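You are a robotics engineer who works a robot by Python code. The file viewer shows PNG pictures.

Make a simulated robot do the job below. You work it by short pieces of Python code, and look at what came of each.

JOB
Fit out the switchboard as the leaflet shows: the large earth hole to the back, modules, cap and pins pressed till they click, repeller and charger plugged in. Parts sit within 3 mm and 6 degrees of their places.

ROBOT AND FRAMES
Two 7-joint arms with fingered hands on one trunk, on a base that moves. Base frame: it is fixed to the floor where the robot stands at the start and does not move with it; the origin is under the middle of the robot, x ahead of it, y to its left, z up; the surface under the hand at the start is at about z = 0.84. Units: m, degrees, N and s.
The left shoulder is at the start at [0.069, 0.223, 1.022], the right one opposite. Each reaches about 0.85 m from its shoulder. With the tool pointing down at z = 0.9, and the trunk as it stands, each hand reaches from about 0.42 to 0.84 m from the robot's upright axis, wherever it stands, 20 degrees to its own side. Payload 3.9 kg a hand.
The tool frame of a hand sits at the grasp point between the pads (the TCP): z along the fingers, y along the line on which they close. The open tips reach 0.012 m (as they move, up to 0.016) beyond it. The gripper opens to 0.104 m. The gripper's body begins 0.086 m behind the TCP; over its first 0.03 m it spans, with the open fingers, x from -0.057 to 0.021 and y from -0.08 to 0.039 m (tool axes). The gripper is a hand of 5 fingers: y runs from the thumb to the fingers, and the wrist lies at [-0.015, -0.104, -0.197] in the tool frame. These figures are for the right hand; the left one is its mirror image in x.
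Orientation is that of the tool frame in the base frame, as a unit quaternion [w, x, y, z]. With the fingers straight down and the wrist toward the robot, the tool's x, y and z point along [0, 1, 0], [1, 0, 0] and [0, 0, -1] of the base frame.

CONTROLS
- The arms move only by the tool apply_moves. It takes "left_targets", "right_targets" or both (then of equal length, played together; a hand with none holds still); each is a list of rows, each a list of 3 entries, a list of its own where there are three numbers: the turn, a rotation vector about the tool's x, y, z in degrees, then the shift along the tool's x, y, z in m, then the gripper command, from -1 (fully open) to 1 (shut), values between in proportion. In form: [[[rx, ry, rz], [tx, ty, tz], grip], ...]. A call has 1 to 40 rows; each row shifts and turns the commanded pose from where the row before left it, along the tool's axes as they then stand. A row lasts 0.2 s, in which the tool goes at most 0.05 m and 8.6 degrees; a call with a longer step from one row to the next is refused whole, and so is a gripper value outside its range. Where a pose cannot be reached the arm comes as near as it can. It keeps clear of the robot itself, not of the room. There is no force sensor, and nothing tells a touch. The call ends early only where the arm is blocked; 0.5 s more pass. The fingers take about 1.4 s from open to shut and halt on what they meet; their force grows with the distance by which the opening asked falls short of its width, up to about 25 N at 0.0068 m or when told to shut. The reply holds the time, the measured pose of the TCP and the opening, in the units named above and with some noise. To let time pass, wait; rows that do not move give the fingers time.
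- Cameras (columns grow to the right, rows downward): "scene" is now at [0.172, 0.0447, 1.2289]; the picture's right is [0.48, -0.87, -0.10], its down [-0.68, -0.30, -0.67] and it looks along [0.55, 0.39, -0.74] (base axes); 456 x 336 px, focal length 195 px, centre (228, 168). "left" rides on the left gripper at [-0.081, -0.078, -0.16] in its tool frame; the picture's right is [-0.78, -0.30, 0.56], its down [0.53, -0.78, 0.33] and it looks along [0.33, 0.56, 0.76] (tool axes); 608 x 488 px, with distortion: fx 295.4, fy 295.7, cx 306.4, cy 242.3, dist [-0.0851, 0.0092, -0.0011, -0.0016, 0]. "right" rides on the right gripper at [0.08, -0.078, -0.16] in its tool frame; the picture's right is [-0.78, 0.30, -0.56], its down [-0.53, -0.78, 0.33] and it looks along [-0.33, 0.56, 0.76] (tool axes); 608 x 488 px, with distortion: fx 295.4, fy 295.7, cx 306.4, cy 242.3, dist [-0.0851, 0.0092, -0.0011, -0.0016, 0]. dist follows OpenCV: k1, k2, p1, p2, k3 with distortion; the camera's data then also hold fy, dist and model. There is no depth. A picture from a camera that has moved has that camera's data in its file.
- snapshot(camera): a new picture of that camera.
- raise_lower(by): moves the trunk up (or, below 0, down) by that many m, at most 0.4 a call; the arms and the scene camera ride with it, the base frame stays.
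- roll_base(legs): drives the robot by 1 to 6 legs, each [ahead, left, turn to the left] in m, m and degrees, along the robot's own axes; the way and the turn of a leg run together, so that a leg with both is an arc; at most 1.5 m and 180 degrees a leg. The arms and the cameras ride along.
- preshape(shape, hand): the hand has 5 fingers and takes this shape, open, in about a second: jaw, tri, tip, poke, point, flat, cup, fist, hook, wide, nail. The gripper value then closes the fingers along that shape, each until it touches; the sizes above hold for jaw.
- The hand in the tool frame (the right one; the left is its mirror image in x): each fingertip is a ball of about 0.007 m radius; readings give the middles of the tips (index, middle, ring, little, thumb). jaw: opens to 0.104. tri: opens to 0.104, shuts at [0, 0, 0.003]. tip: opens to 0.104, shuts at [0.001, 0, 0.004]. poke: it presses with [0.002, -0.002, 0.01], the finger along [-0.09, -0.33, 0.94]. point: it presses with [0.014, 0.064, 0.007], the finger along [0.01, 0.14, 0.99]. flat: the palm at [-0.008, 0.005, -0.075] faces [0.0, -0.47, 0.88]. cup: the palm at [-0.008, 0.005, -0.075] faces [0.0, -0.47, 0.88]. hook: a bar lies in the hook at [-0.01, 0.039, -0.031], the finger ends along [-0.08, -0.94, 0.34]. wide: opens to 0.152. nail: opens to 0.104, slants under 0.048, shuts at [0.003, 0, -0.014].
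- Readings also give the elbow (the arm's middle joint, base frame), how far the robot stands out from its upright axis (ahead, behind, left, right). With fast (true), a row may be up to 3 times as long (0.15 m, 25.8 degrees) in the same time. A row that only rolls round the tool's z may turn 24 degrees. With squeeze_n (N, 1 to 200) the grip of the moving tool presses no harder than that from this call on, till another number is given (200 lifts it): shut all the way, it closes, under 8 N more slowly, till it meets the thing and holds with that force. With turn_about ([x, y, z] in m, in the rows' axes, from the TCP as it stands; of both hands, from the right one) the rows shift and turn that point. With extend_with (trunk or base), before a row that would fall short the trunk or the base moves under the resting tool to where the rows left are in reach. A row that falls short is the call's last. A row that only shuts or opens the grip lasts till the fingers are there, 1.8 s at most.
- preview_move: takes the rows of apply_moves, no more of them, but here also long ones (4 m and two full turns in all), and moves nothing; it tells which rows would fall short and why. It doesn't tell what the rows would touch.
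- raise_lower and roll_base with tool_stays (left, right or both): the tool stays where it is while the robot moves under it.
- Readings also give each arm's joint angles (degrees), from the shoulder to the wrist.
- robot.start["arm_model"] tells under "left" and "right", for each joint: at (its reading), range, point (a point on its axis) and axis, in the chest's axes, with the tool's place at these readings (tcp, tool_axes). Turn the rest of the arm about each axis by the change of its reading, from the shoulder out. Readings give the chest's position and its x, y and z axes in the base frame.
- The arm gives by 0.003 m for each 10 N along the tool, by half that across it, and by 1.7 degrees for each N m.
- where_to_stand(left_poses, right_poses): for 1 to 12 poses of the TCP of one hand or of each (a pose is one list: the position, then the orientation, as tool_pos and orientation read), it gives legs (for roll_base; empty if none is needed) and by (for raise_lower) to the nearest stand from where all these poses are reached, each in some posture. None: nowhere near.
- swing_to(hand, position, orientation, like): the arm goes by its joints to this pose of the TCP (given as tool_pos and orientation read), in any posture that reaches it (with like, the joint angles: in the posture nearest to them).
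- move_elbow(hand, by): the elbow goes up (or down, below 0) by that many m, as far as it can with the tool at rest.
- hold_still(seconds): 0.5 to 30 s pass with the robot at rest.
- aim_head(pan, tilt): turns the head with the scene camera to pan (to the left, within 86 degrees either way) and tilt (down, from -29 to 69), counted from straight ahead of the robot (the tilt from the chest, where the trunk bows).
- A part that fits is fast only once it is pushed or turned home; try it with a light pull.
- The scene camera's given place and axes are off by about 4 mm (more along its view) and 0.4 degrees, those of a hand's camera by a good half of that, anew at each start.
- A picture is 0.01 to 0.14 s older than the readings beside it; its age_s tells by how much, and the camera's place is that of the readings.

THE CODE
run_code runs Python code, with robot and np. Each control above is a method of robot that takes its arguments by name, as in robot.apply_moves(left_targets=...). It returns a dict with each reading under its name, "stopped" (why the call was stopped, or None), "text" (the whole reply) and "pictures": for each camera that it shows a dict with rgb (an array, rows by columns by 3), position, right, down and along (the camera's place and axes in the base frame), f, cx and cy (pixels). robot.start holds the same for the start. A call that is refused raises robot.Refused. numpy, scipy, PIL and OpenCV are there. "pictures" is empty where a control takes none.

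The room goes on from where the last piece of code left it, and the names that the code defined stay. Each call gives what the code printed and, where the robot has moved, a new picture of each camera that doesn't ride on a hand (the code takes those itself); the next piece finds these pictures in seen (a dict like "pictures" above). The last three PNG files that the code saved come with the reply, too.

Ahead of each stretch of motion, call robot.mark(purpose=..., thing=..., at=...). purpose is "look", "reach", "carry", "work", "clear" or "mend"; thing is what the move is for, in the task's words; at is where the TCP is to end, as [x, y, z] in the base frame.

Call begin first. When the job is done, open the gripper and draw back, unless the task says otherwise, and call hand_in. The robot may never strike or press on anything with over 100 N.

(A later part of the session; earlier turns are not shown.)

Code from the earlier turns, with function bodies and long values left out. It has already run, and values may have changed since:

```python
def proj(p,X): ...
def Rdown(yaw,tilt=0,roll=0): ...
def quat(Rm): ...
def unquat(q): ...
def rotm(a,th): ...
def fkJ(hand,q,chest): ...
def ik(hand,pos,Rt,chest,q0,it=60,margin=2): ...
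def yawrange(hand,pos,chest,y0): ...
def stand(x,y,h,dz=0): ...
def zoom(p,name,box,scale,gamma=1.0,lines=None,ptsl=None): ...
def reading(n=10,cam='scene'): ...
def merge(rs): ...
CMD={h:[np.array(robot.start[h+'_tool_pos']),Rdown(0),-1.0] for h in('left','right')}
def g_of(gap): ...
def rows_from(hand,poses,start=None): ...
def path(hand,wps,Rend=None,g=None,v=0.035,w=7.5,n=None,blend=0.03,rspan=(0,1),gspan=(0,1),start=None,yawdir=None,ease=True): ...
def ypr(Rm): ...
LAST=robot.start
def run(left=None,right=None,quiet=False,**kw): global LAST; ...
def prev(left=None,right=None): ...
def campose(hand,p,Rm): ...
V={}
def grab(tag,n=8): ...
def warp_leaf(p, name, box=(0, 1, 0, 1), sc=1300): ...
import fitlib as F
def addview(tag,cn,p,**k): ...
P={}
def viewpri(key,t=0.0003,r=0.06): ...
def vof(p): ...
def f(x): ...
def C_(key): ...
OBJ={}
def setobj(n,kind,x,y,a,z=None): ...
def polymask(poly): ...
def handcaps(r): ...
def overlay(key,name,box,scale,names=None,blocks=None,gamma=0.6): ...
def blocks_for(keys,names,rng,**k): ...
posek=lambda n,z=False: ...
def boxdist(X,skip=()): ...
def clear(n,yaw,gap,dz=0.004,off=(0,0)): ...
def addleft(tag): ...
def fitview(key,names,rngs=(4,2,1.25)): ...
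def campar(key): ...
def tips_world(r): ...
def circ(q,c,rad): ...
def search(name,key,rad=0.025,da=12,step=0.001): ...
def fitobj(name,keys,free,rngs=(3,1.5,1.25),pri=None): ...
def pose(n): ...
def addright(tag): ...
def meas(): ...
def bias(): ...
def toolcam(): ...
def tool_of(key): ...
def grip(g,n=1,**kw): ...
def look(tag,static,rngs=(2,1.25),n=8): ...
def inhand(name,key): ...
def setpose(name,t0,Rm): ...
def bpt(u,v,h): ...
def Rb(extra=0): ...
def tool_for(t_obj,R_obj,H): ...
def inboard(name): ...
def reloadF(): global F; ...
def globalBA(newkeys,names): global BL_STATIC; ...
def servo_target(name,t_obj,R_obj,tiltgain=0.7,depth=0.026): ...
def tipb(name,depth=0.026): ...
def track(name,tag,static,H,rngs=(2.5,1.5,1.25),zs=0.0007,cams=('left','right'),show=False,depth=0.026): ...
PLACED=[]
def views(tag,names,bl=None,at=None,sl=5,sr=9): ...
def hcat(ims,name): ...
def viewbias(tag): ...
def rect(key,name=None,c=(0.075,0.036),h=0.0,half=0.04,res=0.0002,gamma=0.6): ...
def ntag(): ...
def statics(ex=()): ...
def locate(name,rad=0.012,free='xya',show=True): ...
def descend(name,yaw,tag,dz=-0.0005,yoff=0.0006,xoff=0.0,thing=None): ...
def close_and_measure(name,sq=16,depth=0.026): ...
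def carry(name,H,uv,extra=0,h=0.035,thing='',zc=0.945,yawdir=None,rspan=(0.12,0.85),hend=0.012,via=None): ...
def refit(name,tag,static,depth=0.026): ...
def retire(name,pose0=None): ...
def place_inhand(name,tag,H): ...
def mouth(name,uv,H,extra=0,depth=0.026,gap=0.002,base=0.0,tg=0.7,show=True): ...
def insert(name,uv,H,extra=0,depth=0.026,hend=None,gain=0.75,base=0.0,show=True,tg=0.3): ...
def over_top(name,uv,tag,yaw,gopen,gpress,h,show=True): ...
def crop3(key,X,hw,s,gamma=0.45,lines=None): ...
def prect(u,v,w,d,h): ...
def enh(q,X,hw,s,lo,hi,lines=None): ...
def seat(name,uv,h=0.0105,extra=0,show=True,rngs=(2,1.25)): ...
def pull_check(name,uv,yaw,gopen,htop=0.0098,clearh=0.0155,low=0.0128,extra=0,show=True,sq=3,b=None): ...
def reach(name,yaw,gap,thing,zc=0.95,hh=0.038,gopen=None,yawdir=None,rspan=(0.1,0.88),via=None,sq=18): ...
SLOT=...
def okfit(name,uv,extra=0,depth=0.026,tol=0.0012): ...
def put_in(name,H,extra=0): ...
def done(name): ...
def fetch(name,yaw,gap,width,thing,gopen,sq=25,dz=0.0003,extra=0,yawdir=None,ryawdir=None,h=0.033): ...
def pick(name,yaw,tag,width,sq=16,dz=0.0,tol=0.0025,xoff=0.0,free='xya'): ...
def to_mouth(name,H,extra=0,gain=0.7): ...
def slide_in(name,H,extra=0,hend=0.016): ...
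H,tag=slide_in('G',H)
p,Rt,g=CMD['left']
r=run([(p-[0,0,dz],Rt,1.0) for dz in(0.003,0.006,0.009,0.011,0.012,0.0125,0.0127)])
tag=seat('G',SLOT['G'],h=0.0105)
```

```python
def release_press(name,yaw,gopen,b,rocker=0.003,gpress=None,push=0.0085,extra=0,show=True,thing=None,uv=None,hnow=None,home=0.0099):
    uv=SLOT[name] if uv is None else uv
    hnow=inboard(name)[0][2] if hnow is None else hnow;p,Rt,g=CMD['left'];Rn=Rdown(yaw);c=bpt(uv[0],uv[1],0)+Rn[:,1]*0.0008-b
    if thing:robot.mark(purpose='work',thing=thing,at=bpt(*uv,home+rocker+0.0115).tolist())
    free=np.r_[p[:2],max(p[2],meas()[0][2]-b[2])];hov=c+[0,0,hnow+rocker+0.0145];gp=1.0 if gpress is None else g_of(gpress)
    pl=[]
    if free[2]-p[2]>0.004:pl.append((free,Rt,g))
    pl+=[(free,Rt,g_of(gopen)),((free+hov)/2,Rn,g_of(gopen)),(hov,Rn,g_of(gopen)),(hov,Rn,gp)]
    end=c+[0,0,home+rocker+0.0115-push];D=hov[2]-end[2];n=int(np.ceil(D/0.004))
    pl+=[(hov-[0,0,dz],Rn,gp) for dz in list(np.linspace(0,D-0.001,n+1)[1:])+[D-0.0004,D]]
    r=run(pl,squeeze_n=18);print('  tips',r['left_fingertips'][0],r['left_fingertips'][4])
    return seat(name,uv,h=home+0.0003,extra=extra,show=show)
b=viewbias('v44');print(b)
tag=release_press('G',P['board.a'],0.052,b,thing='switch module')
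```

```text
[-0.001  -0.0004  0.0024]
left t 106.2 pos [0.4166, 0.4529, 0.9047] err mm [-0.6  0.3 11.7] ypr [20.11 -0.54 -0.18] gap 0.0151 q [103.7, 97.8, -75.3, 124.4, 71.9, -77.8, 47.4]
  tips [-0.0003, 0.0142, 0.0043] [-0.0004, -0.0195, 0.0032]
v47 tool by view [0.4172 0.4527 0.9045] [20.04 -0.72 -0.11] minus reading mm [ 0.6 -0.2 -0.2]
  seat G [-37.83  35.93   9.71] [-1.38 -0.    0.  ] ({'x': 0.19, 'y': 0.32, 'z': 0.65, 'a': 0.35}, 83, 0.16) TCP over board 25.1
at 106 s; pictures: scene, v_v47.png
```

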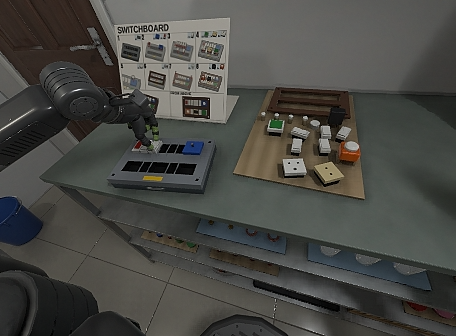

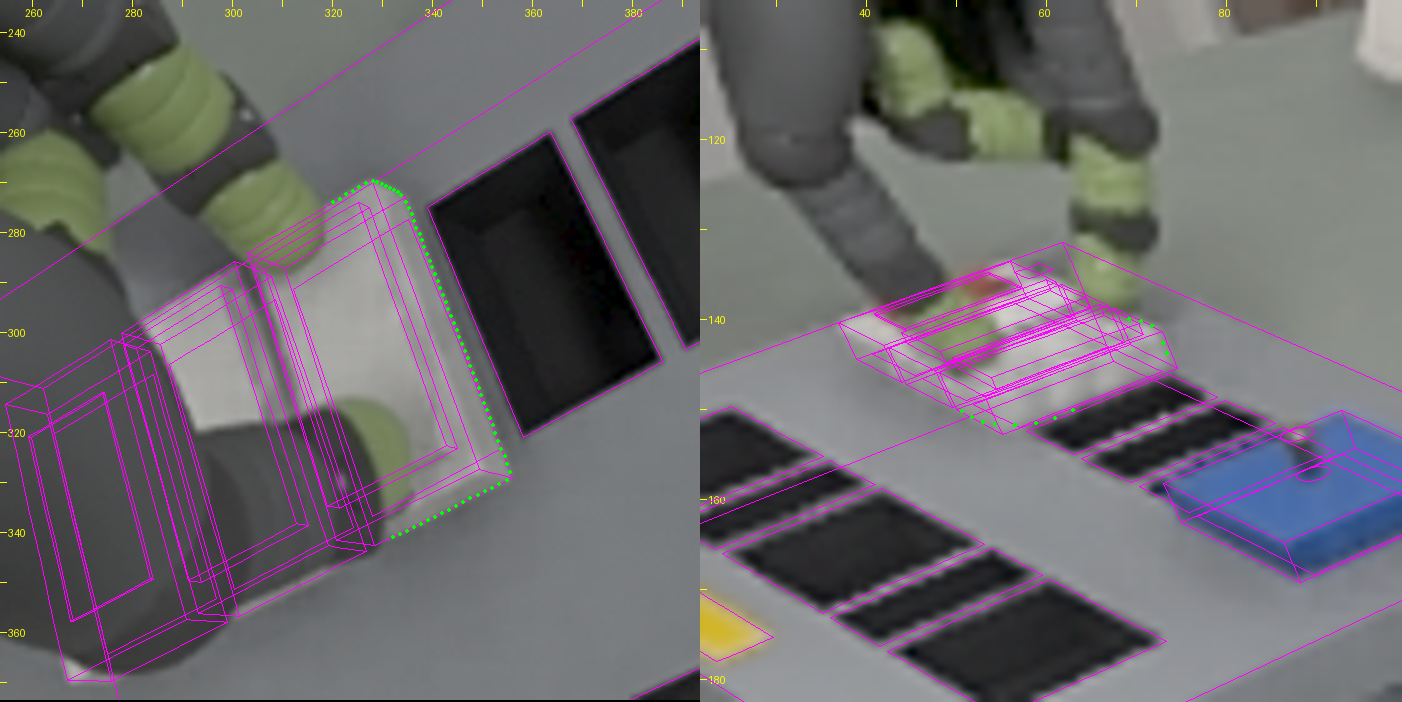

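```python
def check(name,yaw,gopen,extra=0,clearh=0.019,show=False):
    tag=pull_check(name,SLOT[name],yaw,gopen,clearh=clearh,low=0.0115,b=np.array([0.0,0.0,0.001]),extra=extra,show=show)
    t=inboard(name)[0]
    if t[2]>0.0117 or np.abs(t[:2]-SLOT[name]).max()>0.0015:
        if not show:views(tag,['board',name]+PLACED,None,name)
        raise RuntimeError('pull freed it?')
    done(name);return tag
tag=check('G',P['board.a'],0.052,show=True)
H,tag=fetch('C',P['C.a'],0.053,0.045,'switch module',0.052,sq=16)
```

```text
left t 109.7 pos [0.415, 0.4522, 0.8951] err mm [-1.1  0.   0.2] ypr [19.79  0.03 -0.16] gap 0.0418 q [102.5, 98.4, -75.4, 125.1, 71.7, -76.8, 47.8]
  tips [-0.0001, 0.0273, 0.0045] [0.0003, -0.0292, 0.0023]
v48 tool by view [0.4153 0.452  0.8952] [19.86  0.02 -0.18] minus reading mm [ 0.3 -0.2  0.1]
  seat G [-37.83  35.91   9.6 ] [-1.34 -0.    0.  ] ({'x': 0.39, 'y': 0.57, 'z': 1.06, 'a': 0.34}, 64, 0.21) TCP over board 15.8
left t 114.0 pos [0.6361, 0.1098, 0.9137] err mm [-3.   1.9  2.3] ypr [80.24  0.12  0.1 ] gap 0.0513 q [123.3, 1.2, -117.2, 53.5, 92.9, -104.5, 123.1]
v49 tool by view [0.6362 0.1081 0.9126] [80.36  0.04  0.14] minus reading mm [ 0.1 -1.7 -1.1]
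  C [ 0.6392  0.108   0.8734 80.4423  0.      0.    ] moved [ 0.1  0.1 -0. ] ({'x': 0.07, 'y': 0.09, 'a': 0.31}, 168, 0.17) tips in part [[-3.3, 32.6, 34.5], [-3.0, -34.3, 36.8]]
  clear [(np.float64(9.4), 'grn'), (np.float64(13.5), 'D')]
left t 115.0 pos [0.642, 0.1096, 0.8726] err mm [-0.1  1.2  0.2] ypr [80.24  0.    0.  ] gap 0.0513 q [119.2, 1.1, -117.6, 53.4, 90.7, -101.9, 125.0]
v50 tool by view [0.6413 0.1083 0.8736] [80.35  0.03  0.14] minus reading mm [-0.7 -1.3  1. ]
  C [ 0.6391  0.108   0.8734 80.4465  0.      0.    ] moved [-0.1  0.   0. ] ({'x': 0.07, 'y': 0.21, 'a': 0.34}, 123, 0.17) tips in part [[1.7, 33.7, -4.5], [2.0, -33.2, -2.1]]
  part in tool [ 2.1 -0.7  0.3]
left t 116.4 pos [0.6418, 0.1097, 0.8728] err mm [-0.3  1.3  0.4] ypr [80.24  0.11 -0.01] gap 0.0391 q [119.2, 1.1, -117.6, 53.4, 90.7, -102.0, 125.0]
  tips [-0.001, 0.026, 0.0036] [-0.0002, -0.0275, 0.0033]
v51 tool by view [0.6414 0.1087 0.8733] [80.38  0.05  0.12] minus reading mm [-0.4 -1.   0.5]
  inhand [ 1.7  0.4 -0.1] rel yaw -1.02 ({'x': 0.08, 'y': 0.26, 'a': 0.36}, 85, 0.23)
left t 120.3 pos [0.4254, 0.4261, 0.9149] err mm [ 0.2 -0.6  3.1] ypr [21.03  0.06  0.09] gap 0.0384 q [146.9, 93.0, -114.6, 126.1, 70.4, -85.7, 52.6]
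v52 tool by view [0.4247 0.4261 0.914 ] [21.07  0.08  0.12] minus reading mm [-0.7 -0.  -0.9]
  C top [-12.03  36.27  34.77] ang [ 1.04 -0.59 -1.26] tip [-11.46  36.     8.77] inhand [ 2.   0.5 -0.2] fit ({'x': 0.35, 'y': 0.31, 'z': 0.41, 'a': 0.5, 'ru': 0.86, 'rv': 0.51}, 123, 0.25)
at 120 s; pictures: scene, v_v48.png, v_v52.png
```

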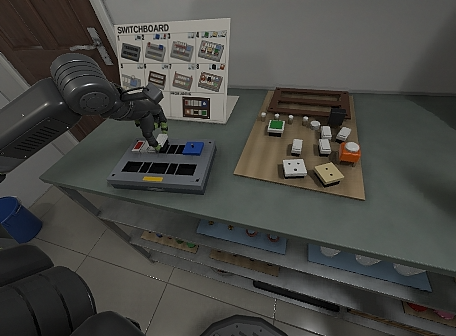

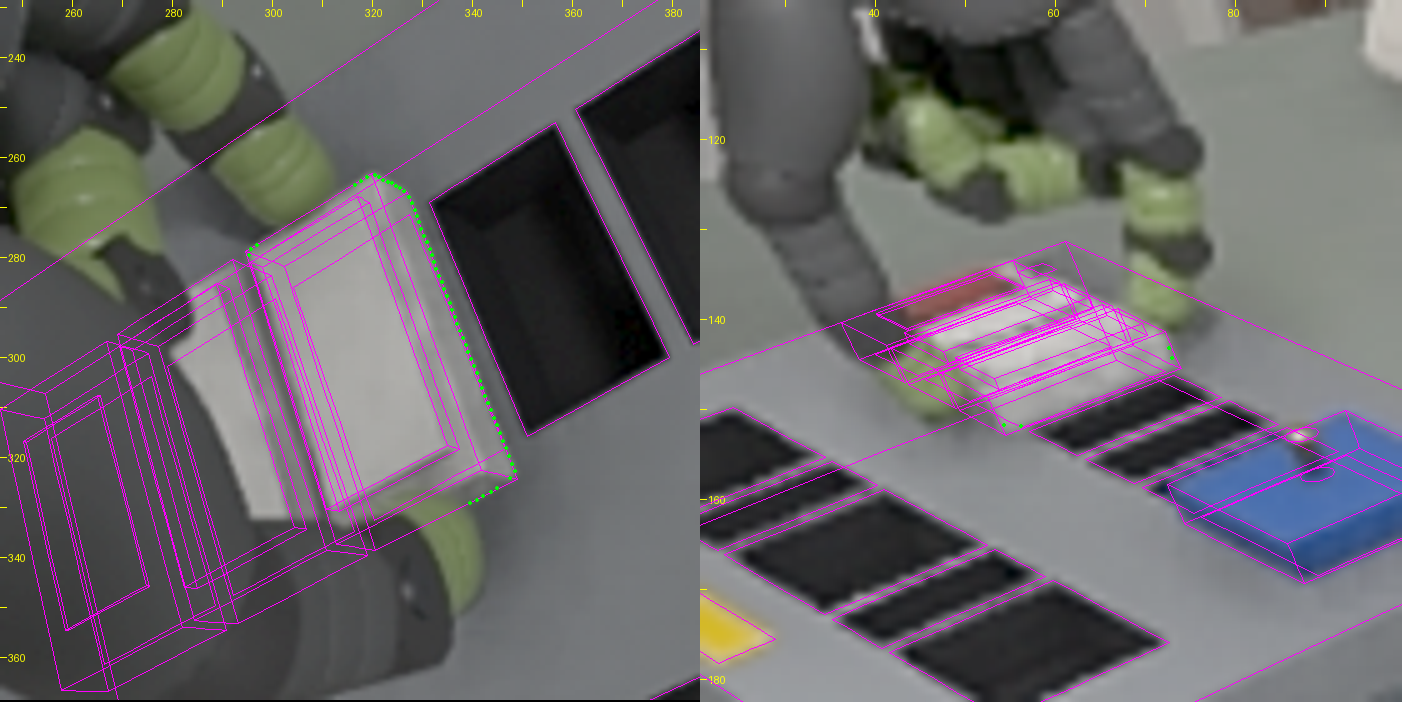

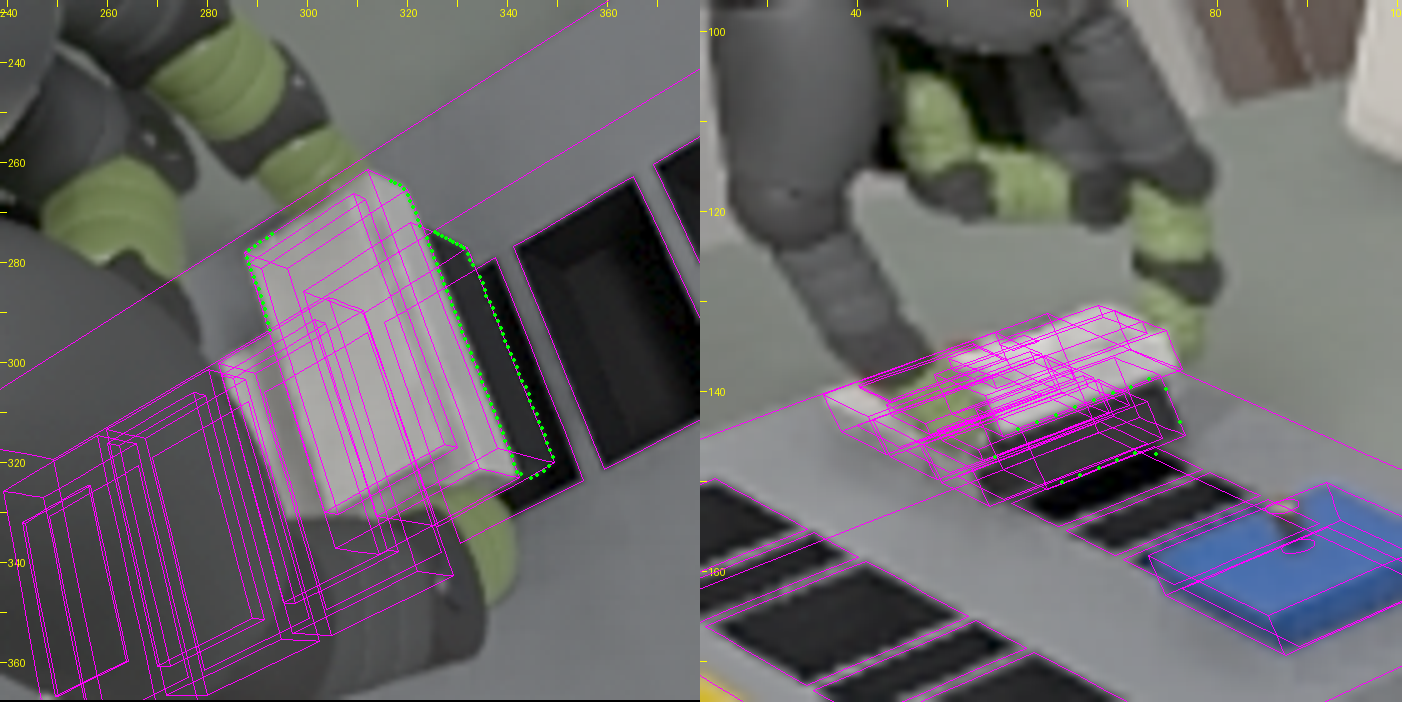

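```python
def done(name):
    if name not in PLACED:PLACED.append(name)
    t,a,_=inboard(name);uv=(np.array(SLOT[name])+t[:2])/2;setpose(name,bpt(*uv,0.0099),Rb(a[0]))
setpose('G',bpt(-0.0378,0.036,0.0099),Rb(-1.3))
def release_press(name,yaw,gopen,b,rocker=0.003,gpress=None,push=0.0085,extra=0,show=True,thing=None,uv=None,hnow=None,home=0.0099,clr=0.0165):
    uv=SLOT[name] if uv is None else uv
    hnow=inboard(name)[0][2] if hnow is None else hnow;p,Rt,g=CMD['left'];Rn=Rdown(yaw);c=bpt(uv[0],uv[1],0)+Rn[:,1]*0.0008-b
    if thing:robot.mark(purpose='work',thing=thing,at=bpt(*uv,home+rocker+0.0115).tolist())
    free=np.r_[p[:2],max(p[2],meas()[0][2]-b[2]-0.001)];hov=c+[0,0,hnow+rocker+clr];gp=1.0 if gpress is None else g_of(gpress)
    pl=[]
    if free[2]-p[2]>0.004:pl.append((free,Rt,g))
    pl+=[(free,Rt,g_of(gopen)),(free,Rt,g_of(gopen)),((free+hov)/2,Rn,g_of(gopen)),(hov,Rn,g_of(gopen)),(hov,Rn,gp)]
    end=c+[0,0,home+rocker+0.0115-push];D=hov[2]-end[2];n=int(np.ceil(D/0.0045))
    pl+=[(hov-[0,0,dz],Rn,gp) for dz in list(np.linspace(0,D-0.001,n+1)[1:])+[D-0.0004,D]]
    r=run(pl,squeeze_n=18);print('  tips',r['left_fingertips'][0],r['left_fingertips'][4])
    return seat(name,uv,h=home+0.0003,extra=extra,show=show)
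def install(name,H,yaw,gopen,thing,extra=0,rocker=0.003,gpress=None,hend=0.0175):
    H,tag=to_mouth(name,H,extra);b=viewbias(tag);b[2]=min(b[2],0.0015);H,tag=slide_in(name,H,extra,hend=hend)
    tag=release_press(name,yaw,gopen,b,rocker=rocker,gpress=gpress,extra=extra,thing=thing,show=False)
    if inboard(name)[0][2]>0.0115:views(tag,['board',name]+PLACED,None,name);raise RuntimeError('not home')
    return check(name,yaw,gopen,extra,clearh=rocker+0.016,show=True)
tag=install('C',H,P['board.a'],0.052,'switch module')
```

```text
left t 121.1 pos [0.4244, 0.4265, 0.9071] err mm [-0.5 -0.6  2.1] ypr [19.95 -0.14  0.8 ] gap 0.0384 q [145.9, 93.5, -115.0, 126.6, 69.4, -84.6, 51.8]
v53 tool by view [0.4247 0.4259 0.9068] [19.97 -0.26  0.77] minus reading mm [ 0.3 -0.6 -0.3]
  C top [-11.59  36.22  27.69] ang [ 1.37 -0.57 -2.18] tip [-10.6   35.97   1.71] inhand [ 1.8  0.5 -0.3] fit ({'x': 0.35, 'y': 0.33, 'z': 0.46, 'a': 0.45, 'ru': 0.81, 'rv': 0.46}, 95, 0.18)
left t 121.9 pos [0.4239, 0.4255, 0.9073] err mm [-0.6 -2.4  2.8] ypr [18.64 -0.54  1.8 ] gap 0.0384 q [145.8, 93.9, -114.8, 127.0, 69.0, -84.3, 50.1]
v54 tool by view [0.4237 0.4265 0.9064] [18.63 -0.58  1.61] minus reading mm [-0.2  1.  -0.9]
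  C top [-12.36  35.57  27.56] ang [ 0.18 -0.33 -1.11] tip [-11.86  35.42   1.57] inhand [ 1.6  0.5 -0.5] fit ({'x': 0.35, 'y': 0.33, 'z': 0.46, 'a': 0.47, 'ru': 0.82, 'rv': 0.77}, 70, 0.13)
left t 123.2 pos [0.4252, 0.426, 0.8974] err mm [ 0.5 -2.2  2.9] ypr [18.64 -0.61  1.71] gap 0.0384 q [144.6, 94.4, -115.4, 127.3, 67.7, -82.9, 50.4]
v55 tool by view [0.4244 0.4268 0.8982] [18.59 -0.85  1.62] minus reading mm [-0.8  0.8  0.8]
  C top [-12.38  36.52  19.74] ang [ 0.36 -0.05 -0.99] tip [-11.93  36.5   -6.26] inhand [ 1.7  0.7 -0.8] fit ({'x': 0.43, 'y': 0.38, 'z': 0.48, 'a': 0.56, 'ru': 0.94, 'rv': 0.95}, 61, 0.09)
left t 129.3 pos [0.4248, 0.4297, 0.9052] err mm [-0.8 -0.4 11.4] ypr [20.21 -0.93 -0.33] gap 0.0 q [143.3, 94.8, -113.0, 126.3, 68.8, -82.8, 51.1]
  tips [-0.0018, 0.0023, 0.0039] [0.0015, -0.0054, 0.0021]
v56 tool by view [0.4245 0.4294 0.905 ] [20.2  -0.99 -0.39] minus reading mm [-0.3 -0.3 -0.2]
  seat C [-12.77  36.13   9.56] [-0.36 -0.    0.  ] ({'x': 0.19, 'y': 0.32, 'z': 0.65, 'a': 0.35}, 89, 0.15) TCP over board 25.6
left t 132.8 pos [0.4245, 0.4269, 0.8948] err mm [-0.1 -1.8 -0.1] ypr [20.11 -0.07 -0.09] gap 0.0411 q [141.5, 94.8, -112.7, 126.8, 68.3, -82.2, 51.9]
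  tips [0.0004, 0.0271, 0.0041] [0.0005, -0.03, 0.0029]
v57 tool by view [0.4249 0.4279 0.8949] [20.1  -0.19 -0.18] minus reading mm [0.4 1.  0.1]
  seat C [-12.72  36.04   9.79] [-0.36 -0.    0.  ] ({'x': 0.41, 'y': 0.6, 'z': 1.09, 'a': 0.34}, 64, 0.16) TCP over board 15.5
at 133 s; pictures: scene, v_v57.png
```

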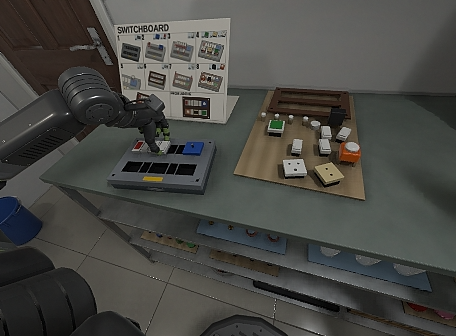

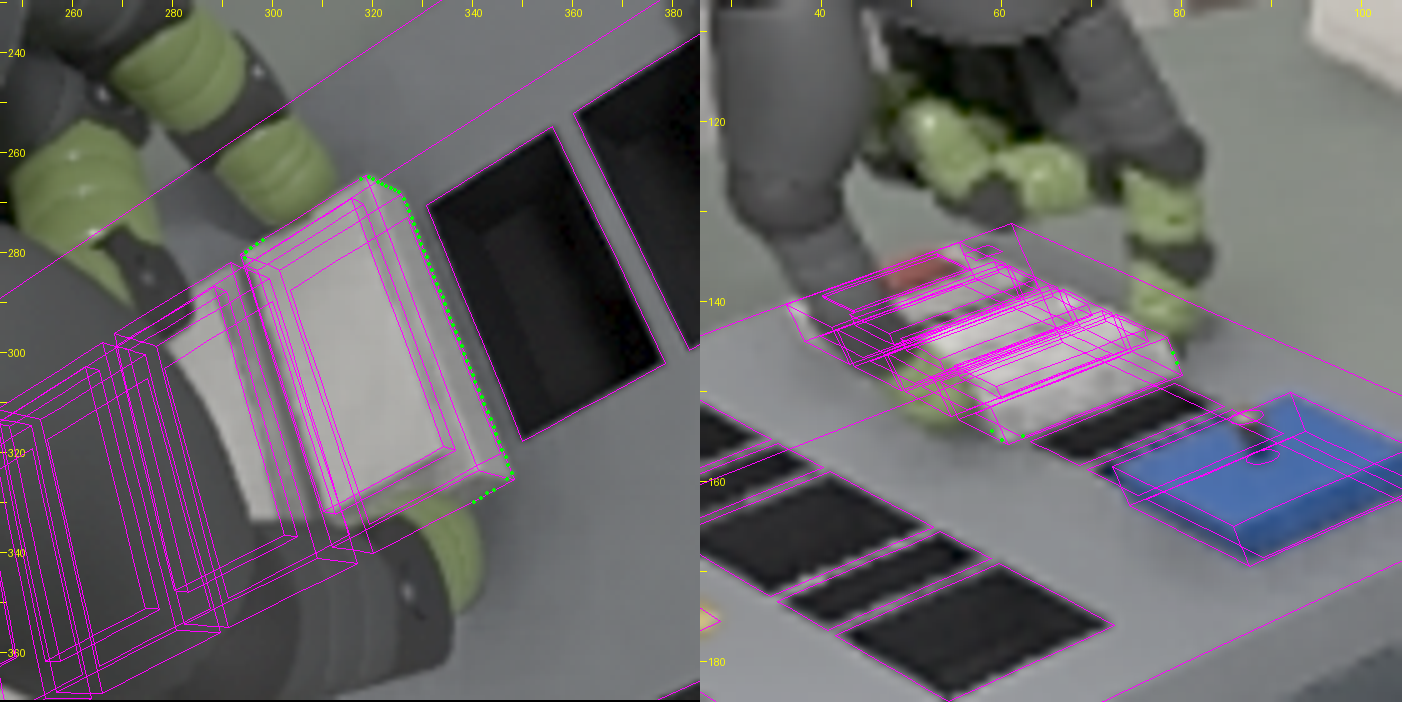

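```python
H,tag=fetch('B',P['B.a'],0.054,0.045,'switch module',0.052,sq=16)
tag=install('B',H,P['board.a'],0.052,'switch module')
```

```text
left t 136.6 pos [0.5813, 0.104, 0.9127] err mm [-2.1  2.6  1.3] ypr [10.14  0.25 -0.06] gap 0.0528 q [128.9, 29.2, -109.5, 100.7, 75.1, -74.1, 84.1]
v58 tool by view [0.5809 0.1026 0.9131] [10.17  0.15 -0.03] minus reading mm [-0.4 -1.4  0.4]
  B [ 0.5833  0.1013  0.8734 10.2824  0.      0.    ] moved [-0.1 -0.1 -0. ] ({'x': 0.09, 'y': 0.06, 'a': 0.29}, 194, 0.22) tips in part [[-1.5, 31.0, 35.7], [-1.3, -37.9, 36.8]]
  clear [(np.float64(41.1), 'grn'), (np.float64(13.5), 's3')]
left t 137.8 pos [0.5852, 0.1019, 0.8712] err mm [-1.2  1.7 -0.8] ypr [10.14  0.25 -0.06] gap 0.0528 q [127.1, 28.4, -112.7, 101.7, 71.7, -71.0, 87.8]
v59 tool by view [0.5843 0.1011 0.8729] [10.17  0.13 -0.01] minus reading mm [-0.9 -0.8  1.7]
  B [ 0.5832  0.1013  0.8734 10.0482  0.      0.    ] moved [-0.1  0.  -0.2] ({'x': 0.13, 'y': 0.06, 'a': 0.27}, 170, 0.26) tips in part [[0.5, 34.3, -4.4], [1.0, -34.6, -3.3]]
  part in tool [ 0.4 -1.1 -0.4]
left t 139.4 pos [0.5857, 0.1019, 0.871] err mm [-0.7  1.7 -1. ] ypr [10.14  0.23  0.1 ] gap 0.0391 q [127.1, 28.3, -112.7, 101.6, 71.7, -71.0, 87.8]
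  tips [-0.0012, 0.0265, 0.0035] [-0.0001, -0.028, 0.0031]
v60 tool by view [0.5846 0.1011 0.8727] [10.19  0.16  0.02] minus reading mm [-1.1 -0.8  1.7]
  inhand [ 0.1 -0.5 -0.7] rel yaw -0.82 ({'x': 0.15, 'y': 0.06, 'a': 0.27}, 121, 0.23)
left t 143.4 pos [0.4332, 0.4042, 0.9126] err mm [-0.8 -0.9  1.4] ypr [20.78 -0.16 -0.03] gap 0.0388 q [143.0, 89.4, -111.6, 127.1, 70.6, -85.2, 57.1]
v61 tool by view [0.4336 0.4051 0.9129] [20.83 -0.15 -0.07] minus reading mm [0.4 0.9 0.3]
  B top [12.73 37.12 33.85] ang [ 1.18 -0.08 -1.04] tip [13.2  37.08  7.85] inhand [ 0.1  0.1 -0.4] fit ({'x': 0.35, 'y': 0.3, 'z': 0.4, 'a': 0.48, 'ru': 0.86, 'rv': 0.51}, 123, 0.23)
left t 144.3 pos [0.4327, 0.4055, 0.9044] err mm [-0.5  0.4 -0.9] ypr [19.95  0.01  0.41] gap 0.0388 q [142.2, 89.9, -112.0, 127.5, 69.9, -84.2, 56.3]
v62 tool by view [0.4331 0.4048 0.9058] [19.83  0.05  0.4 ] minus reading mm [ 0.4 -0.7  1.4]
  B top [12.71 36.67 26.76] ang [ 0.3  -0.62 -1.03] tip [13.17 36.39  0.76] inhand [ 0.1  0.2 -0.4] fit ({'x': 0.38, 'y': 0.33, 'z': 0.45, 'a': 0.52, 'ru': 0.89, 'rv': 0.78}, 78, 0.25)
left t 145.4 pos [0.4332, 0.4051, 0.9002] err mm [ 0.1 -0.2  4.1] ypr [19.38  0.08  0.51] gap 0.0388 q [141.2, 90.3, -112.3, 127.6, 69.2, -83.0, 56.0]
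v63 tool by view [0.4331 0.4052 0.8995] [19.37  0.07  0.35] minus reading mm [-0.1  0.1 -0.7]
  B top [12.33 37.11 20.58] ang [ 0.14 -0.79 -1.11] tip [12.83 36.75 -5.41] inhand [ 0.2  0.5 -0.5] fit ({'x': 0.41, 'y': 0.35, 'z': 0.47, 'a': 0.53, 'ru': 0.91, 'rv': 0.93}, 70, 0.19)
Traceback (most recent call last):
  File "code68", line 3, in <module>
    tag=install('B',H,P['board.a'],0.052,'switch module')
  File "code67", line 19, in install
    H,tag=to_mouth(name,H,extra);b=viewbias(tag);b[2]=min(b[2],0.0015);H,tag=slide_in(name,H,extra,hend=hend)
                                                                             ~~~~~~~~^^^^^^^^^^^^^^^^^^^^^^^^
  File "code64", line 12, in slide_in
    if inboard(name)[0][2]>0.0205:views(tag,[name,'board'],None,name);raise RuntimeError('not in')
                                                                      ^^^^^^^^^^^^^^^^^^^^^^^^^^^^
RuntimeError: not in
at 145 s; pictures: scene, v_v61.png, v_v63.png
```

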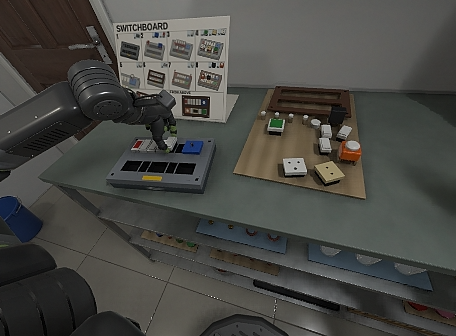

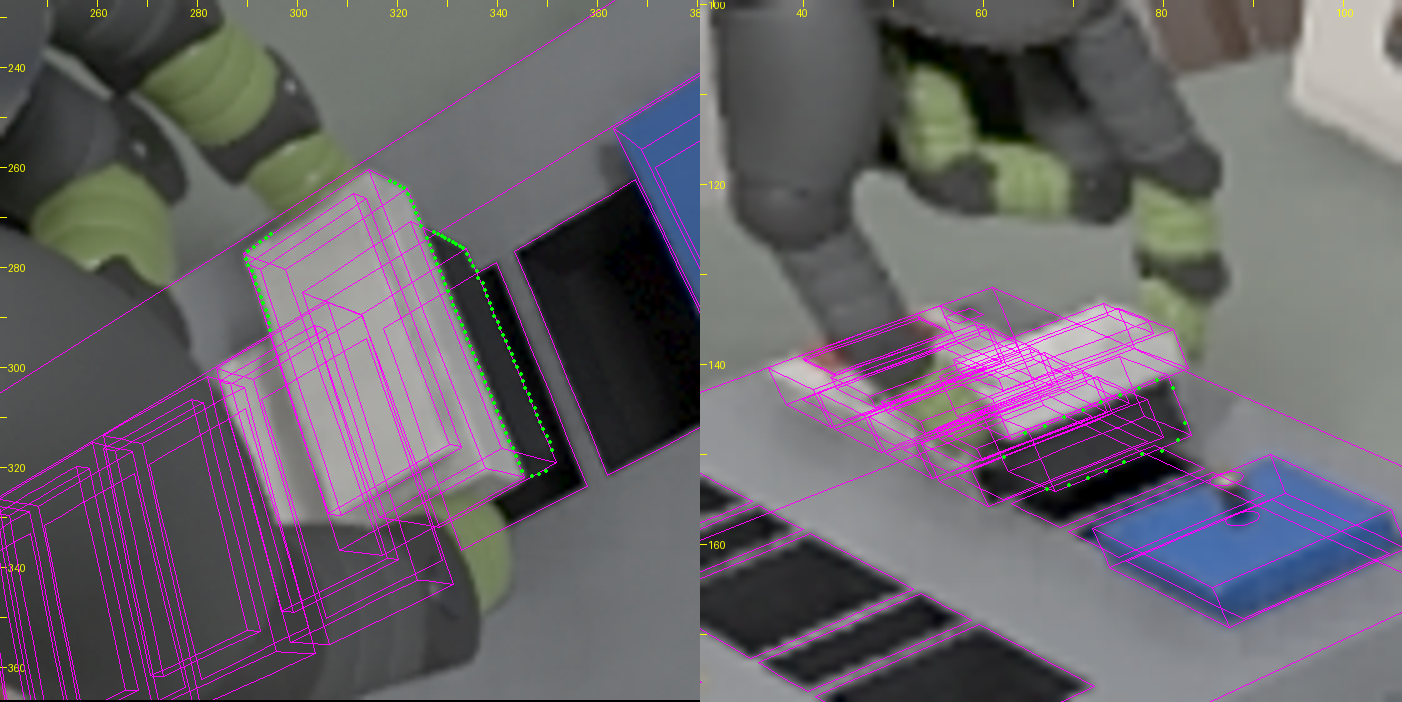

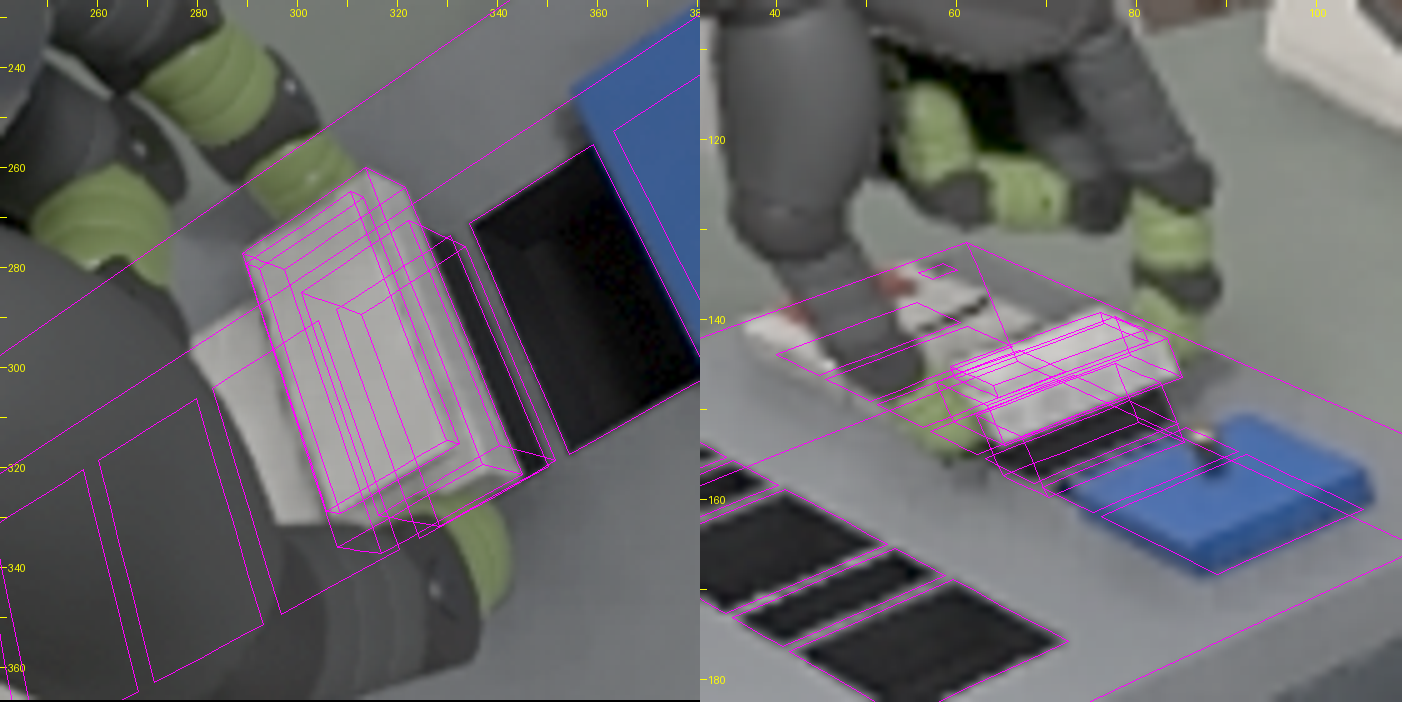

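```python
def slide_in(name,H,extra=0,hend=0.016):
    uv=SLOT[name];tb=tipb(name)/1e3;e=np.array(uv)-tb[:2];e=np.where(abs(e)<0.0005,0,e*0.4)
    H,tag=insert(name,tb[:2]+e,H,extra,hend=hend,gain=1.0,show=False,tg=0.0)
    if inboard(name)[0][2]>0.022:views(tag,[name,'board'],None,name);raise RuntimeError('not in')
    return H,tag
b=viewbias('v62');b[2]=0.0012
tag=release_press('B',P['board.a'],0.052,b,thing='switch module',show=False)
assert inboard('B')[0][2]<0.0115
tag=check('B',P['board.a'],0.052,show=True)
```

```text
left t 150.6 pos [0.4328, 0.4067, 0.9054] err mm [-0.6  1.2 11.3] ypr [19.95 -0.52 -0.34] gap 0.0 q [140.0, 90.4, -110.4, 127.3, 69.4, -83.1, 56.3]
  tips [-0.0021, 0.0022, 0.0044] [0.0011, -0.0054, 0.003]
v64 tool by view [0.4331 0.4059 0.9051] [19.99 -0.54 -0.22] minus reading mm [ 0.3 -0.8 -0.3]
  seat B [12.31 35.87  9.56] [ 0.12 -0.    0.  ] ({'x': 0.19, 'y': 0.34, 'z': 0.69, 'a': 0.37}, 88, 0.15) TCP over board 25.7
left t 154.1 pos [0.4334, 0.4052, 0.8942] err mm [ 0.3  0.  -0.7] ypr [19.79  0.25 -0.04] gap 0.0427 q [138.3, 90.6, -110.2, 127.8, 68.7, -82.4, 56.7]
  tips [0.0006, 0.026, 0.0023] [-0.0004, -0.03, 0.0028]
v65 tool by view [0.4332 0.4053 0.8949] [19.85  0.1  -0.04] minus reading mm [-0.2  0.1  0.7]
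  seat B [12.37 35.65  9.96] [ 0.25 -0.    0.  ] ({'x': 0.36, 'y': 0.57, 'z': 1.07, 'a': 0.37}, 65, 0.18) TCP over board 15.5
at 154 s; pictures: scene, v_v65.png
```

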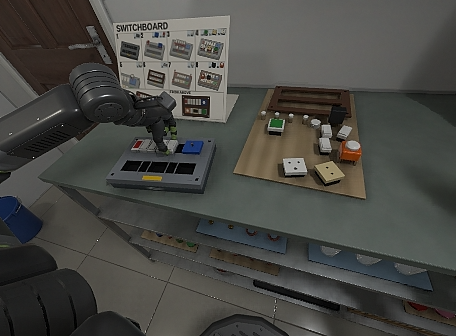

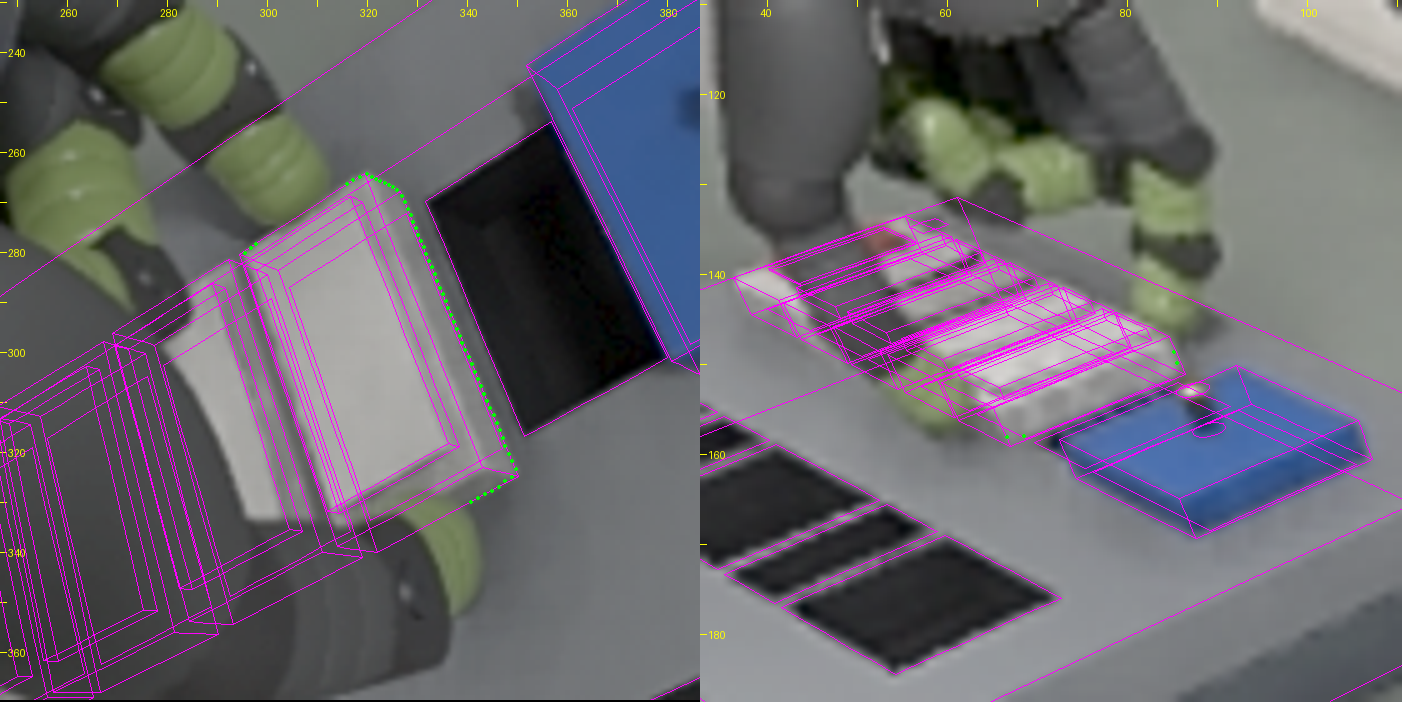

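```python
def tcam(tag,cn):
    q=dict(C_(tag+cn));tp,Rt=tool_of(tag+'left');q['position']=Rt.T@(q['position']-tp)
    for k in('right','down','along'):q[k]=Rt.T@q[k]
    return q
# capsule model of the hand in the tool frame (tip shape), as a function of the tips
def handmodel(T):
    T=np.array(T);ix,th=T[0],T[4];o=[]
    pipi=np.array([0.0,0.55*ix[1]+0.024,-0.034]);dipi=ix+[0,0.008,-0.014]
    o+=[(ix,dipi,0.0068),(dipi,pipi,0.0075),(pipi,np.array([-0.002,0.022,-0.072]),0.0085)]
    for k,(x,pip,dip) in zip((1,2,3),HM):
        o+=[(T[k],np.array([x,*dip]),0.007),(np.array([x,*dip]),np.array([x,*pip]),0.0075),(np.array([x,*pip]),np.array([x+0.002,0.02,-0.078]),0.0085)]
    a=th+[0,-0.010,-0.016];b=np.array([0,0.5*th[1]-0.037,-0.046])
    o+=[(th,a,0.008),(a,b,0.0095),(b,np.array([0.002,-0.045,-0.085]),0.014)]
    return o
HM=[(0.014,(0.030,-0.039),(0.004,-0.037)),(0.030,(0.027,-0.047),(0.003,-0.044)),(0.044,(0.018,-0.057),(0.0,-0.054))]
def show_hand(tags,name,cn='right'):
    ims=[]
    for t in tags:
        q=tcam(t,cn);ls=[]
        for a,b,rad in handmodel(V[t]['r']['left_fingertips']):
            ls+=[(circ(q,a,rad),(255,0,0)),(circ(q,b,rad),(255,0,0)),(np.array([a,b]),(255,255,0))]
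        c=np.array([0.01,0,-0.035]);uv=np.round(proj(q,c)).astype(int);hw=int(0.075*295/np.linalg.norm(q['position'])*1.25)
        im=zoom(q,None,(uv[0]-hw,uv[1]-hw,uv[0]+hw,uv[1]+hw),8,0.7,ls);ims.append(im.resize((520,520)))
    hcat(ims,name)
show_hand(['v58','v49','v30'],'a.png');show_hand(['v17','v6','v40'],'b.png')
```

```text
at 154 s; pictures: a.png, b.png
```

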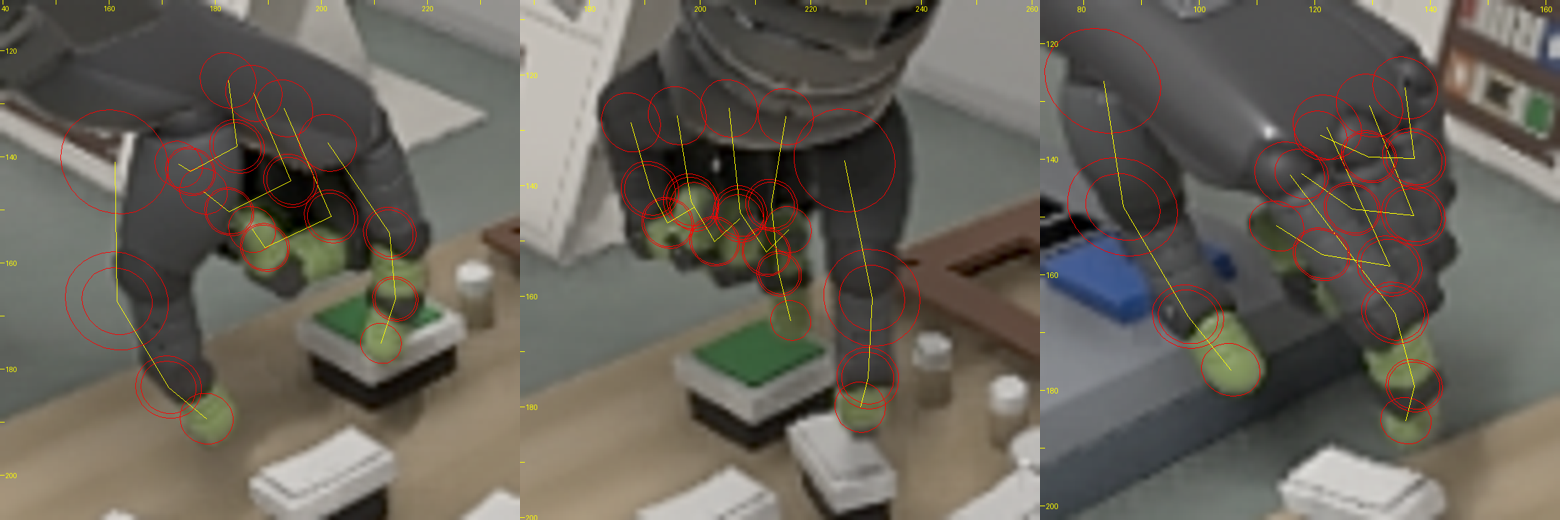

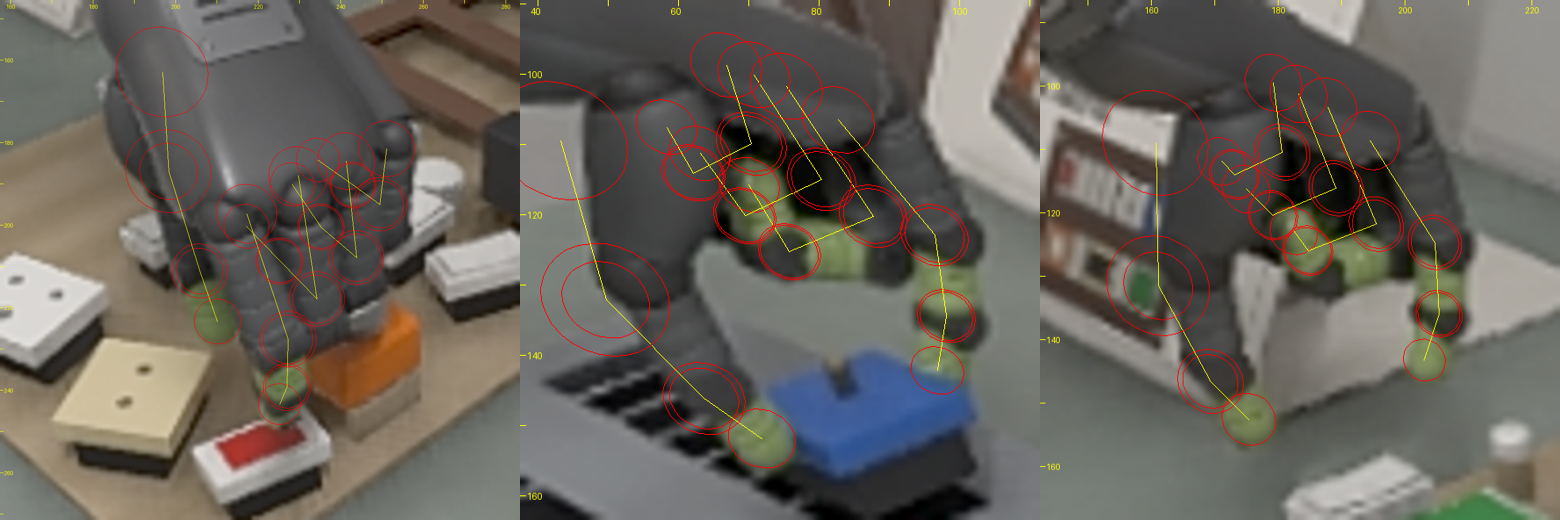

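```python
hcat([zoom(V['v58']['right'],None,(170,125,225,180),12,0.6),zoom(V['v17']['right'],None,(205,185,265,250),11,0.6)],'a.png')
hcat([zoom(V['v30']['right'],None,(105,130,155,185),13,0.6),zoom(V['v49']['right'],None,(180,125,230,175),13,0.6)],'b.png')
hcat([zoom(V['v23']['right'],None,(25,95,70,140),14,0.6),zoom(V['v58']['left'],None,(230,215,320,310),7,0.5)],'c.png')
```

```text
at 154 s; pictures: a.png, b.png, c.png
```

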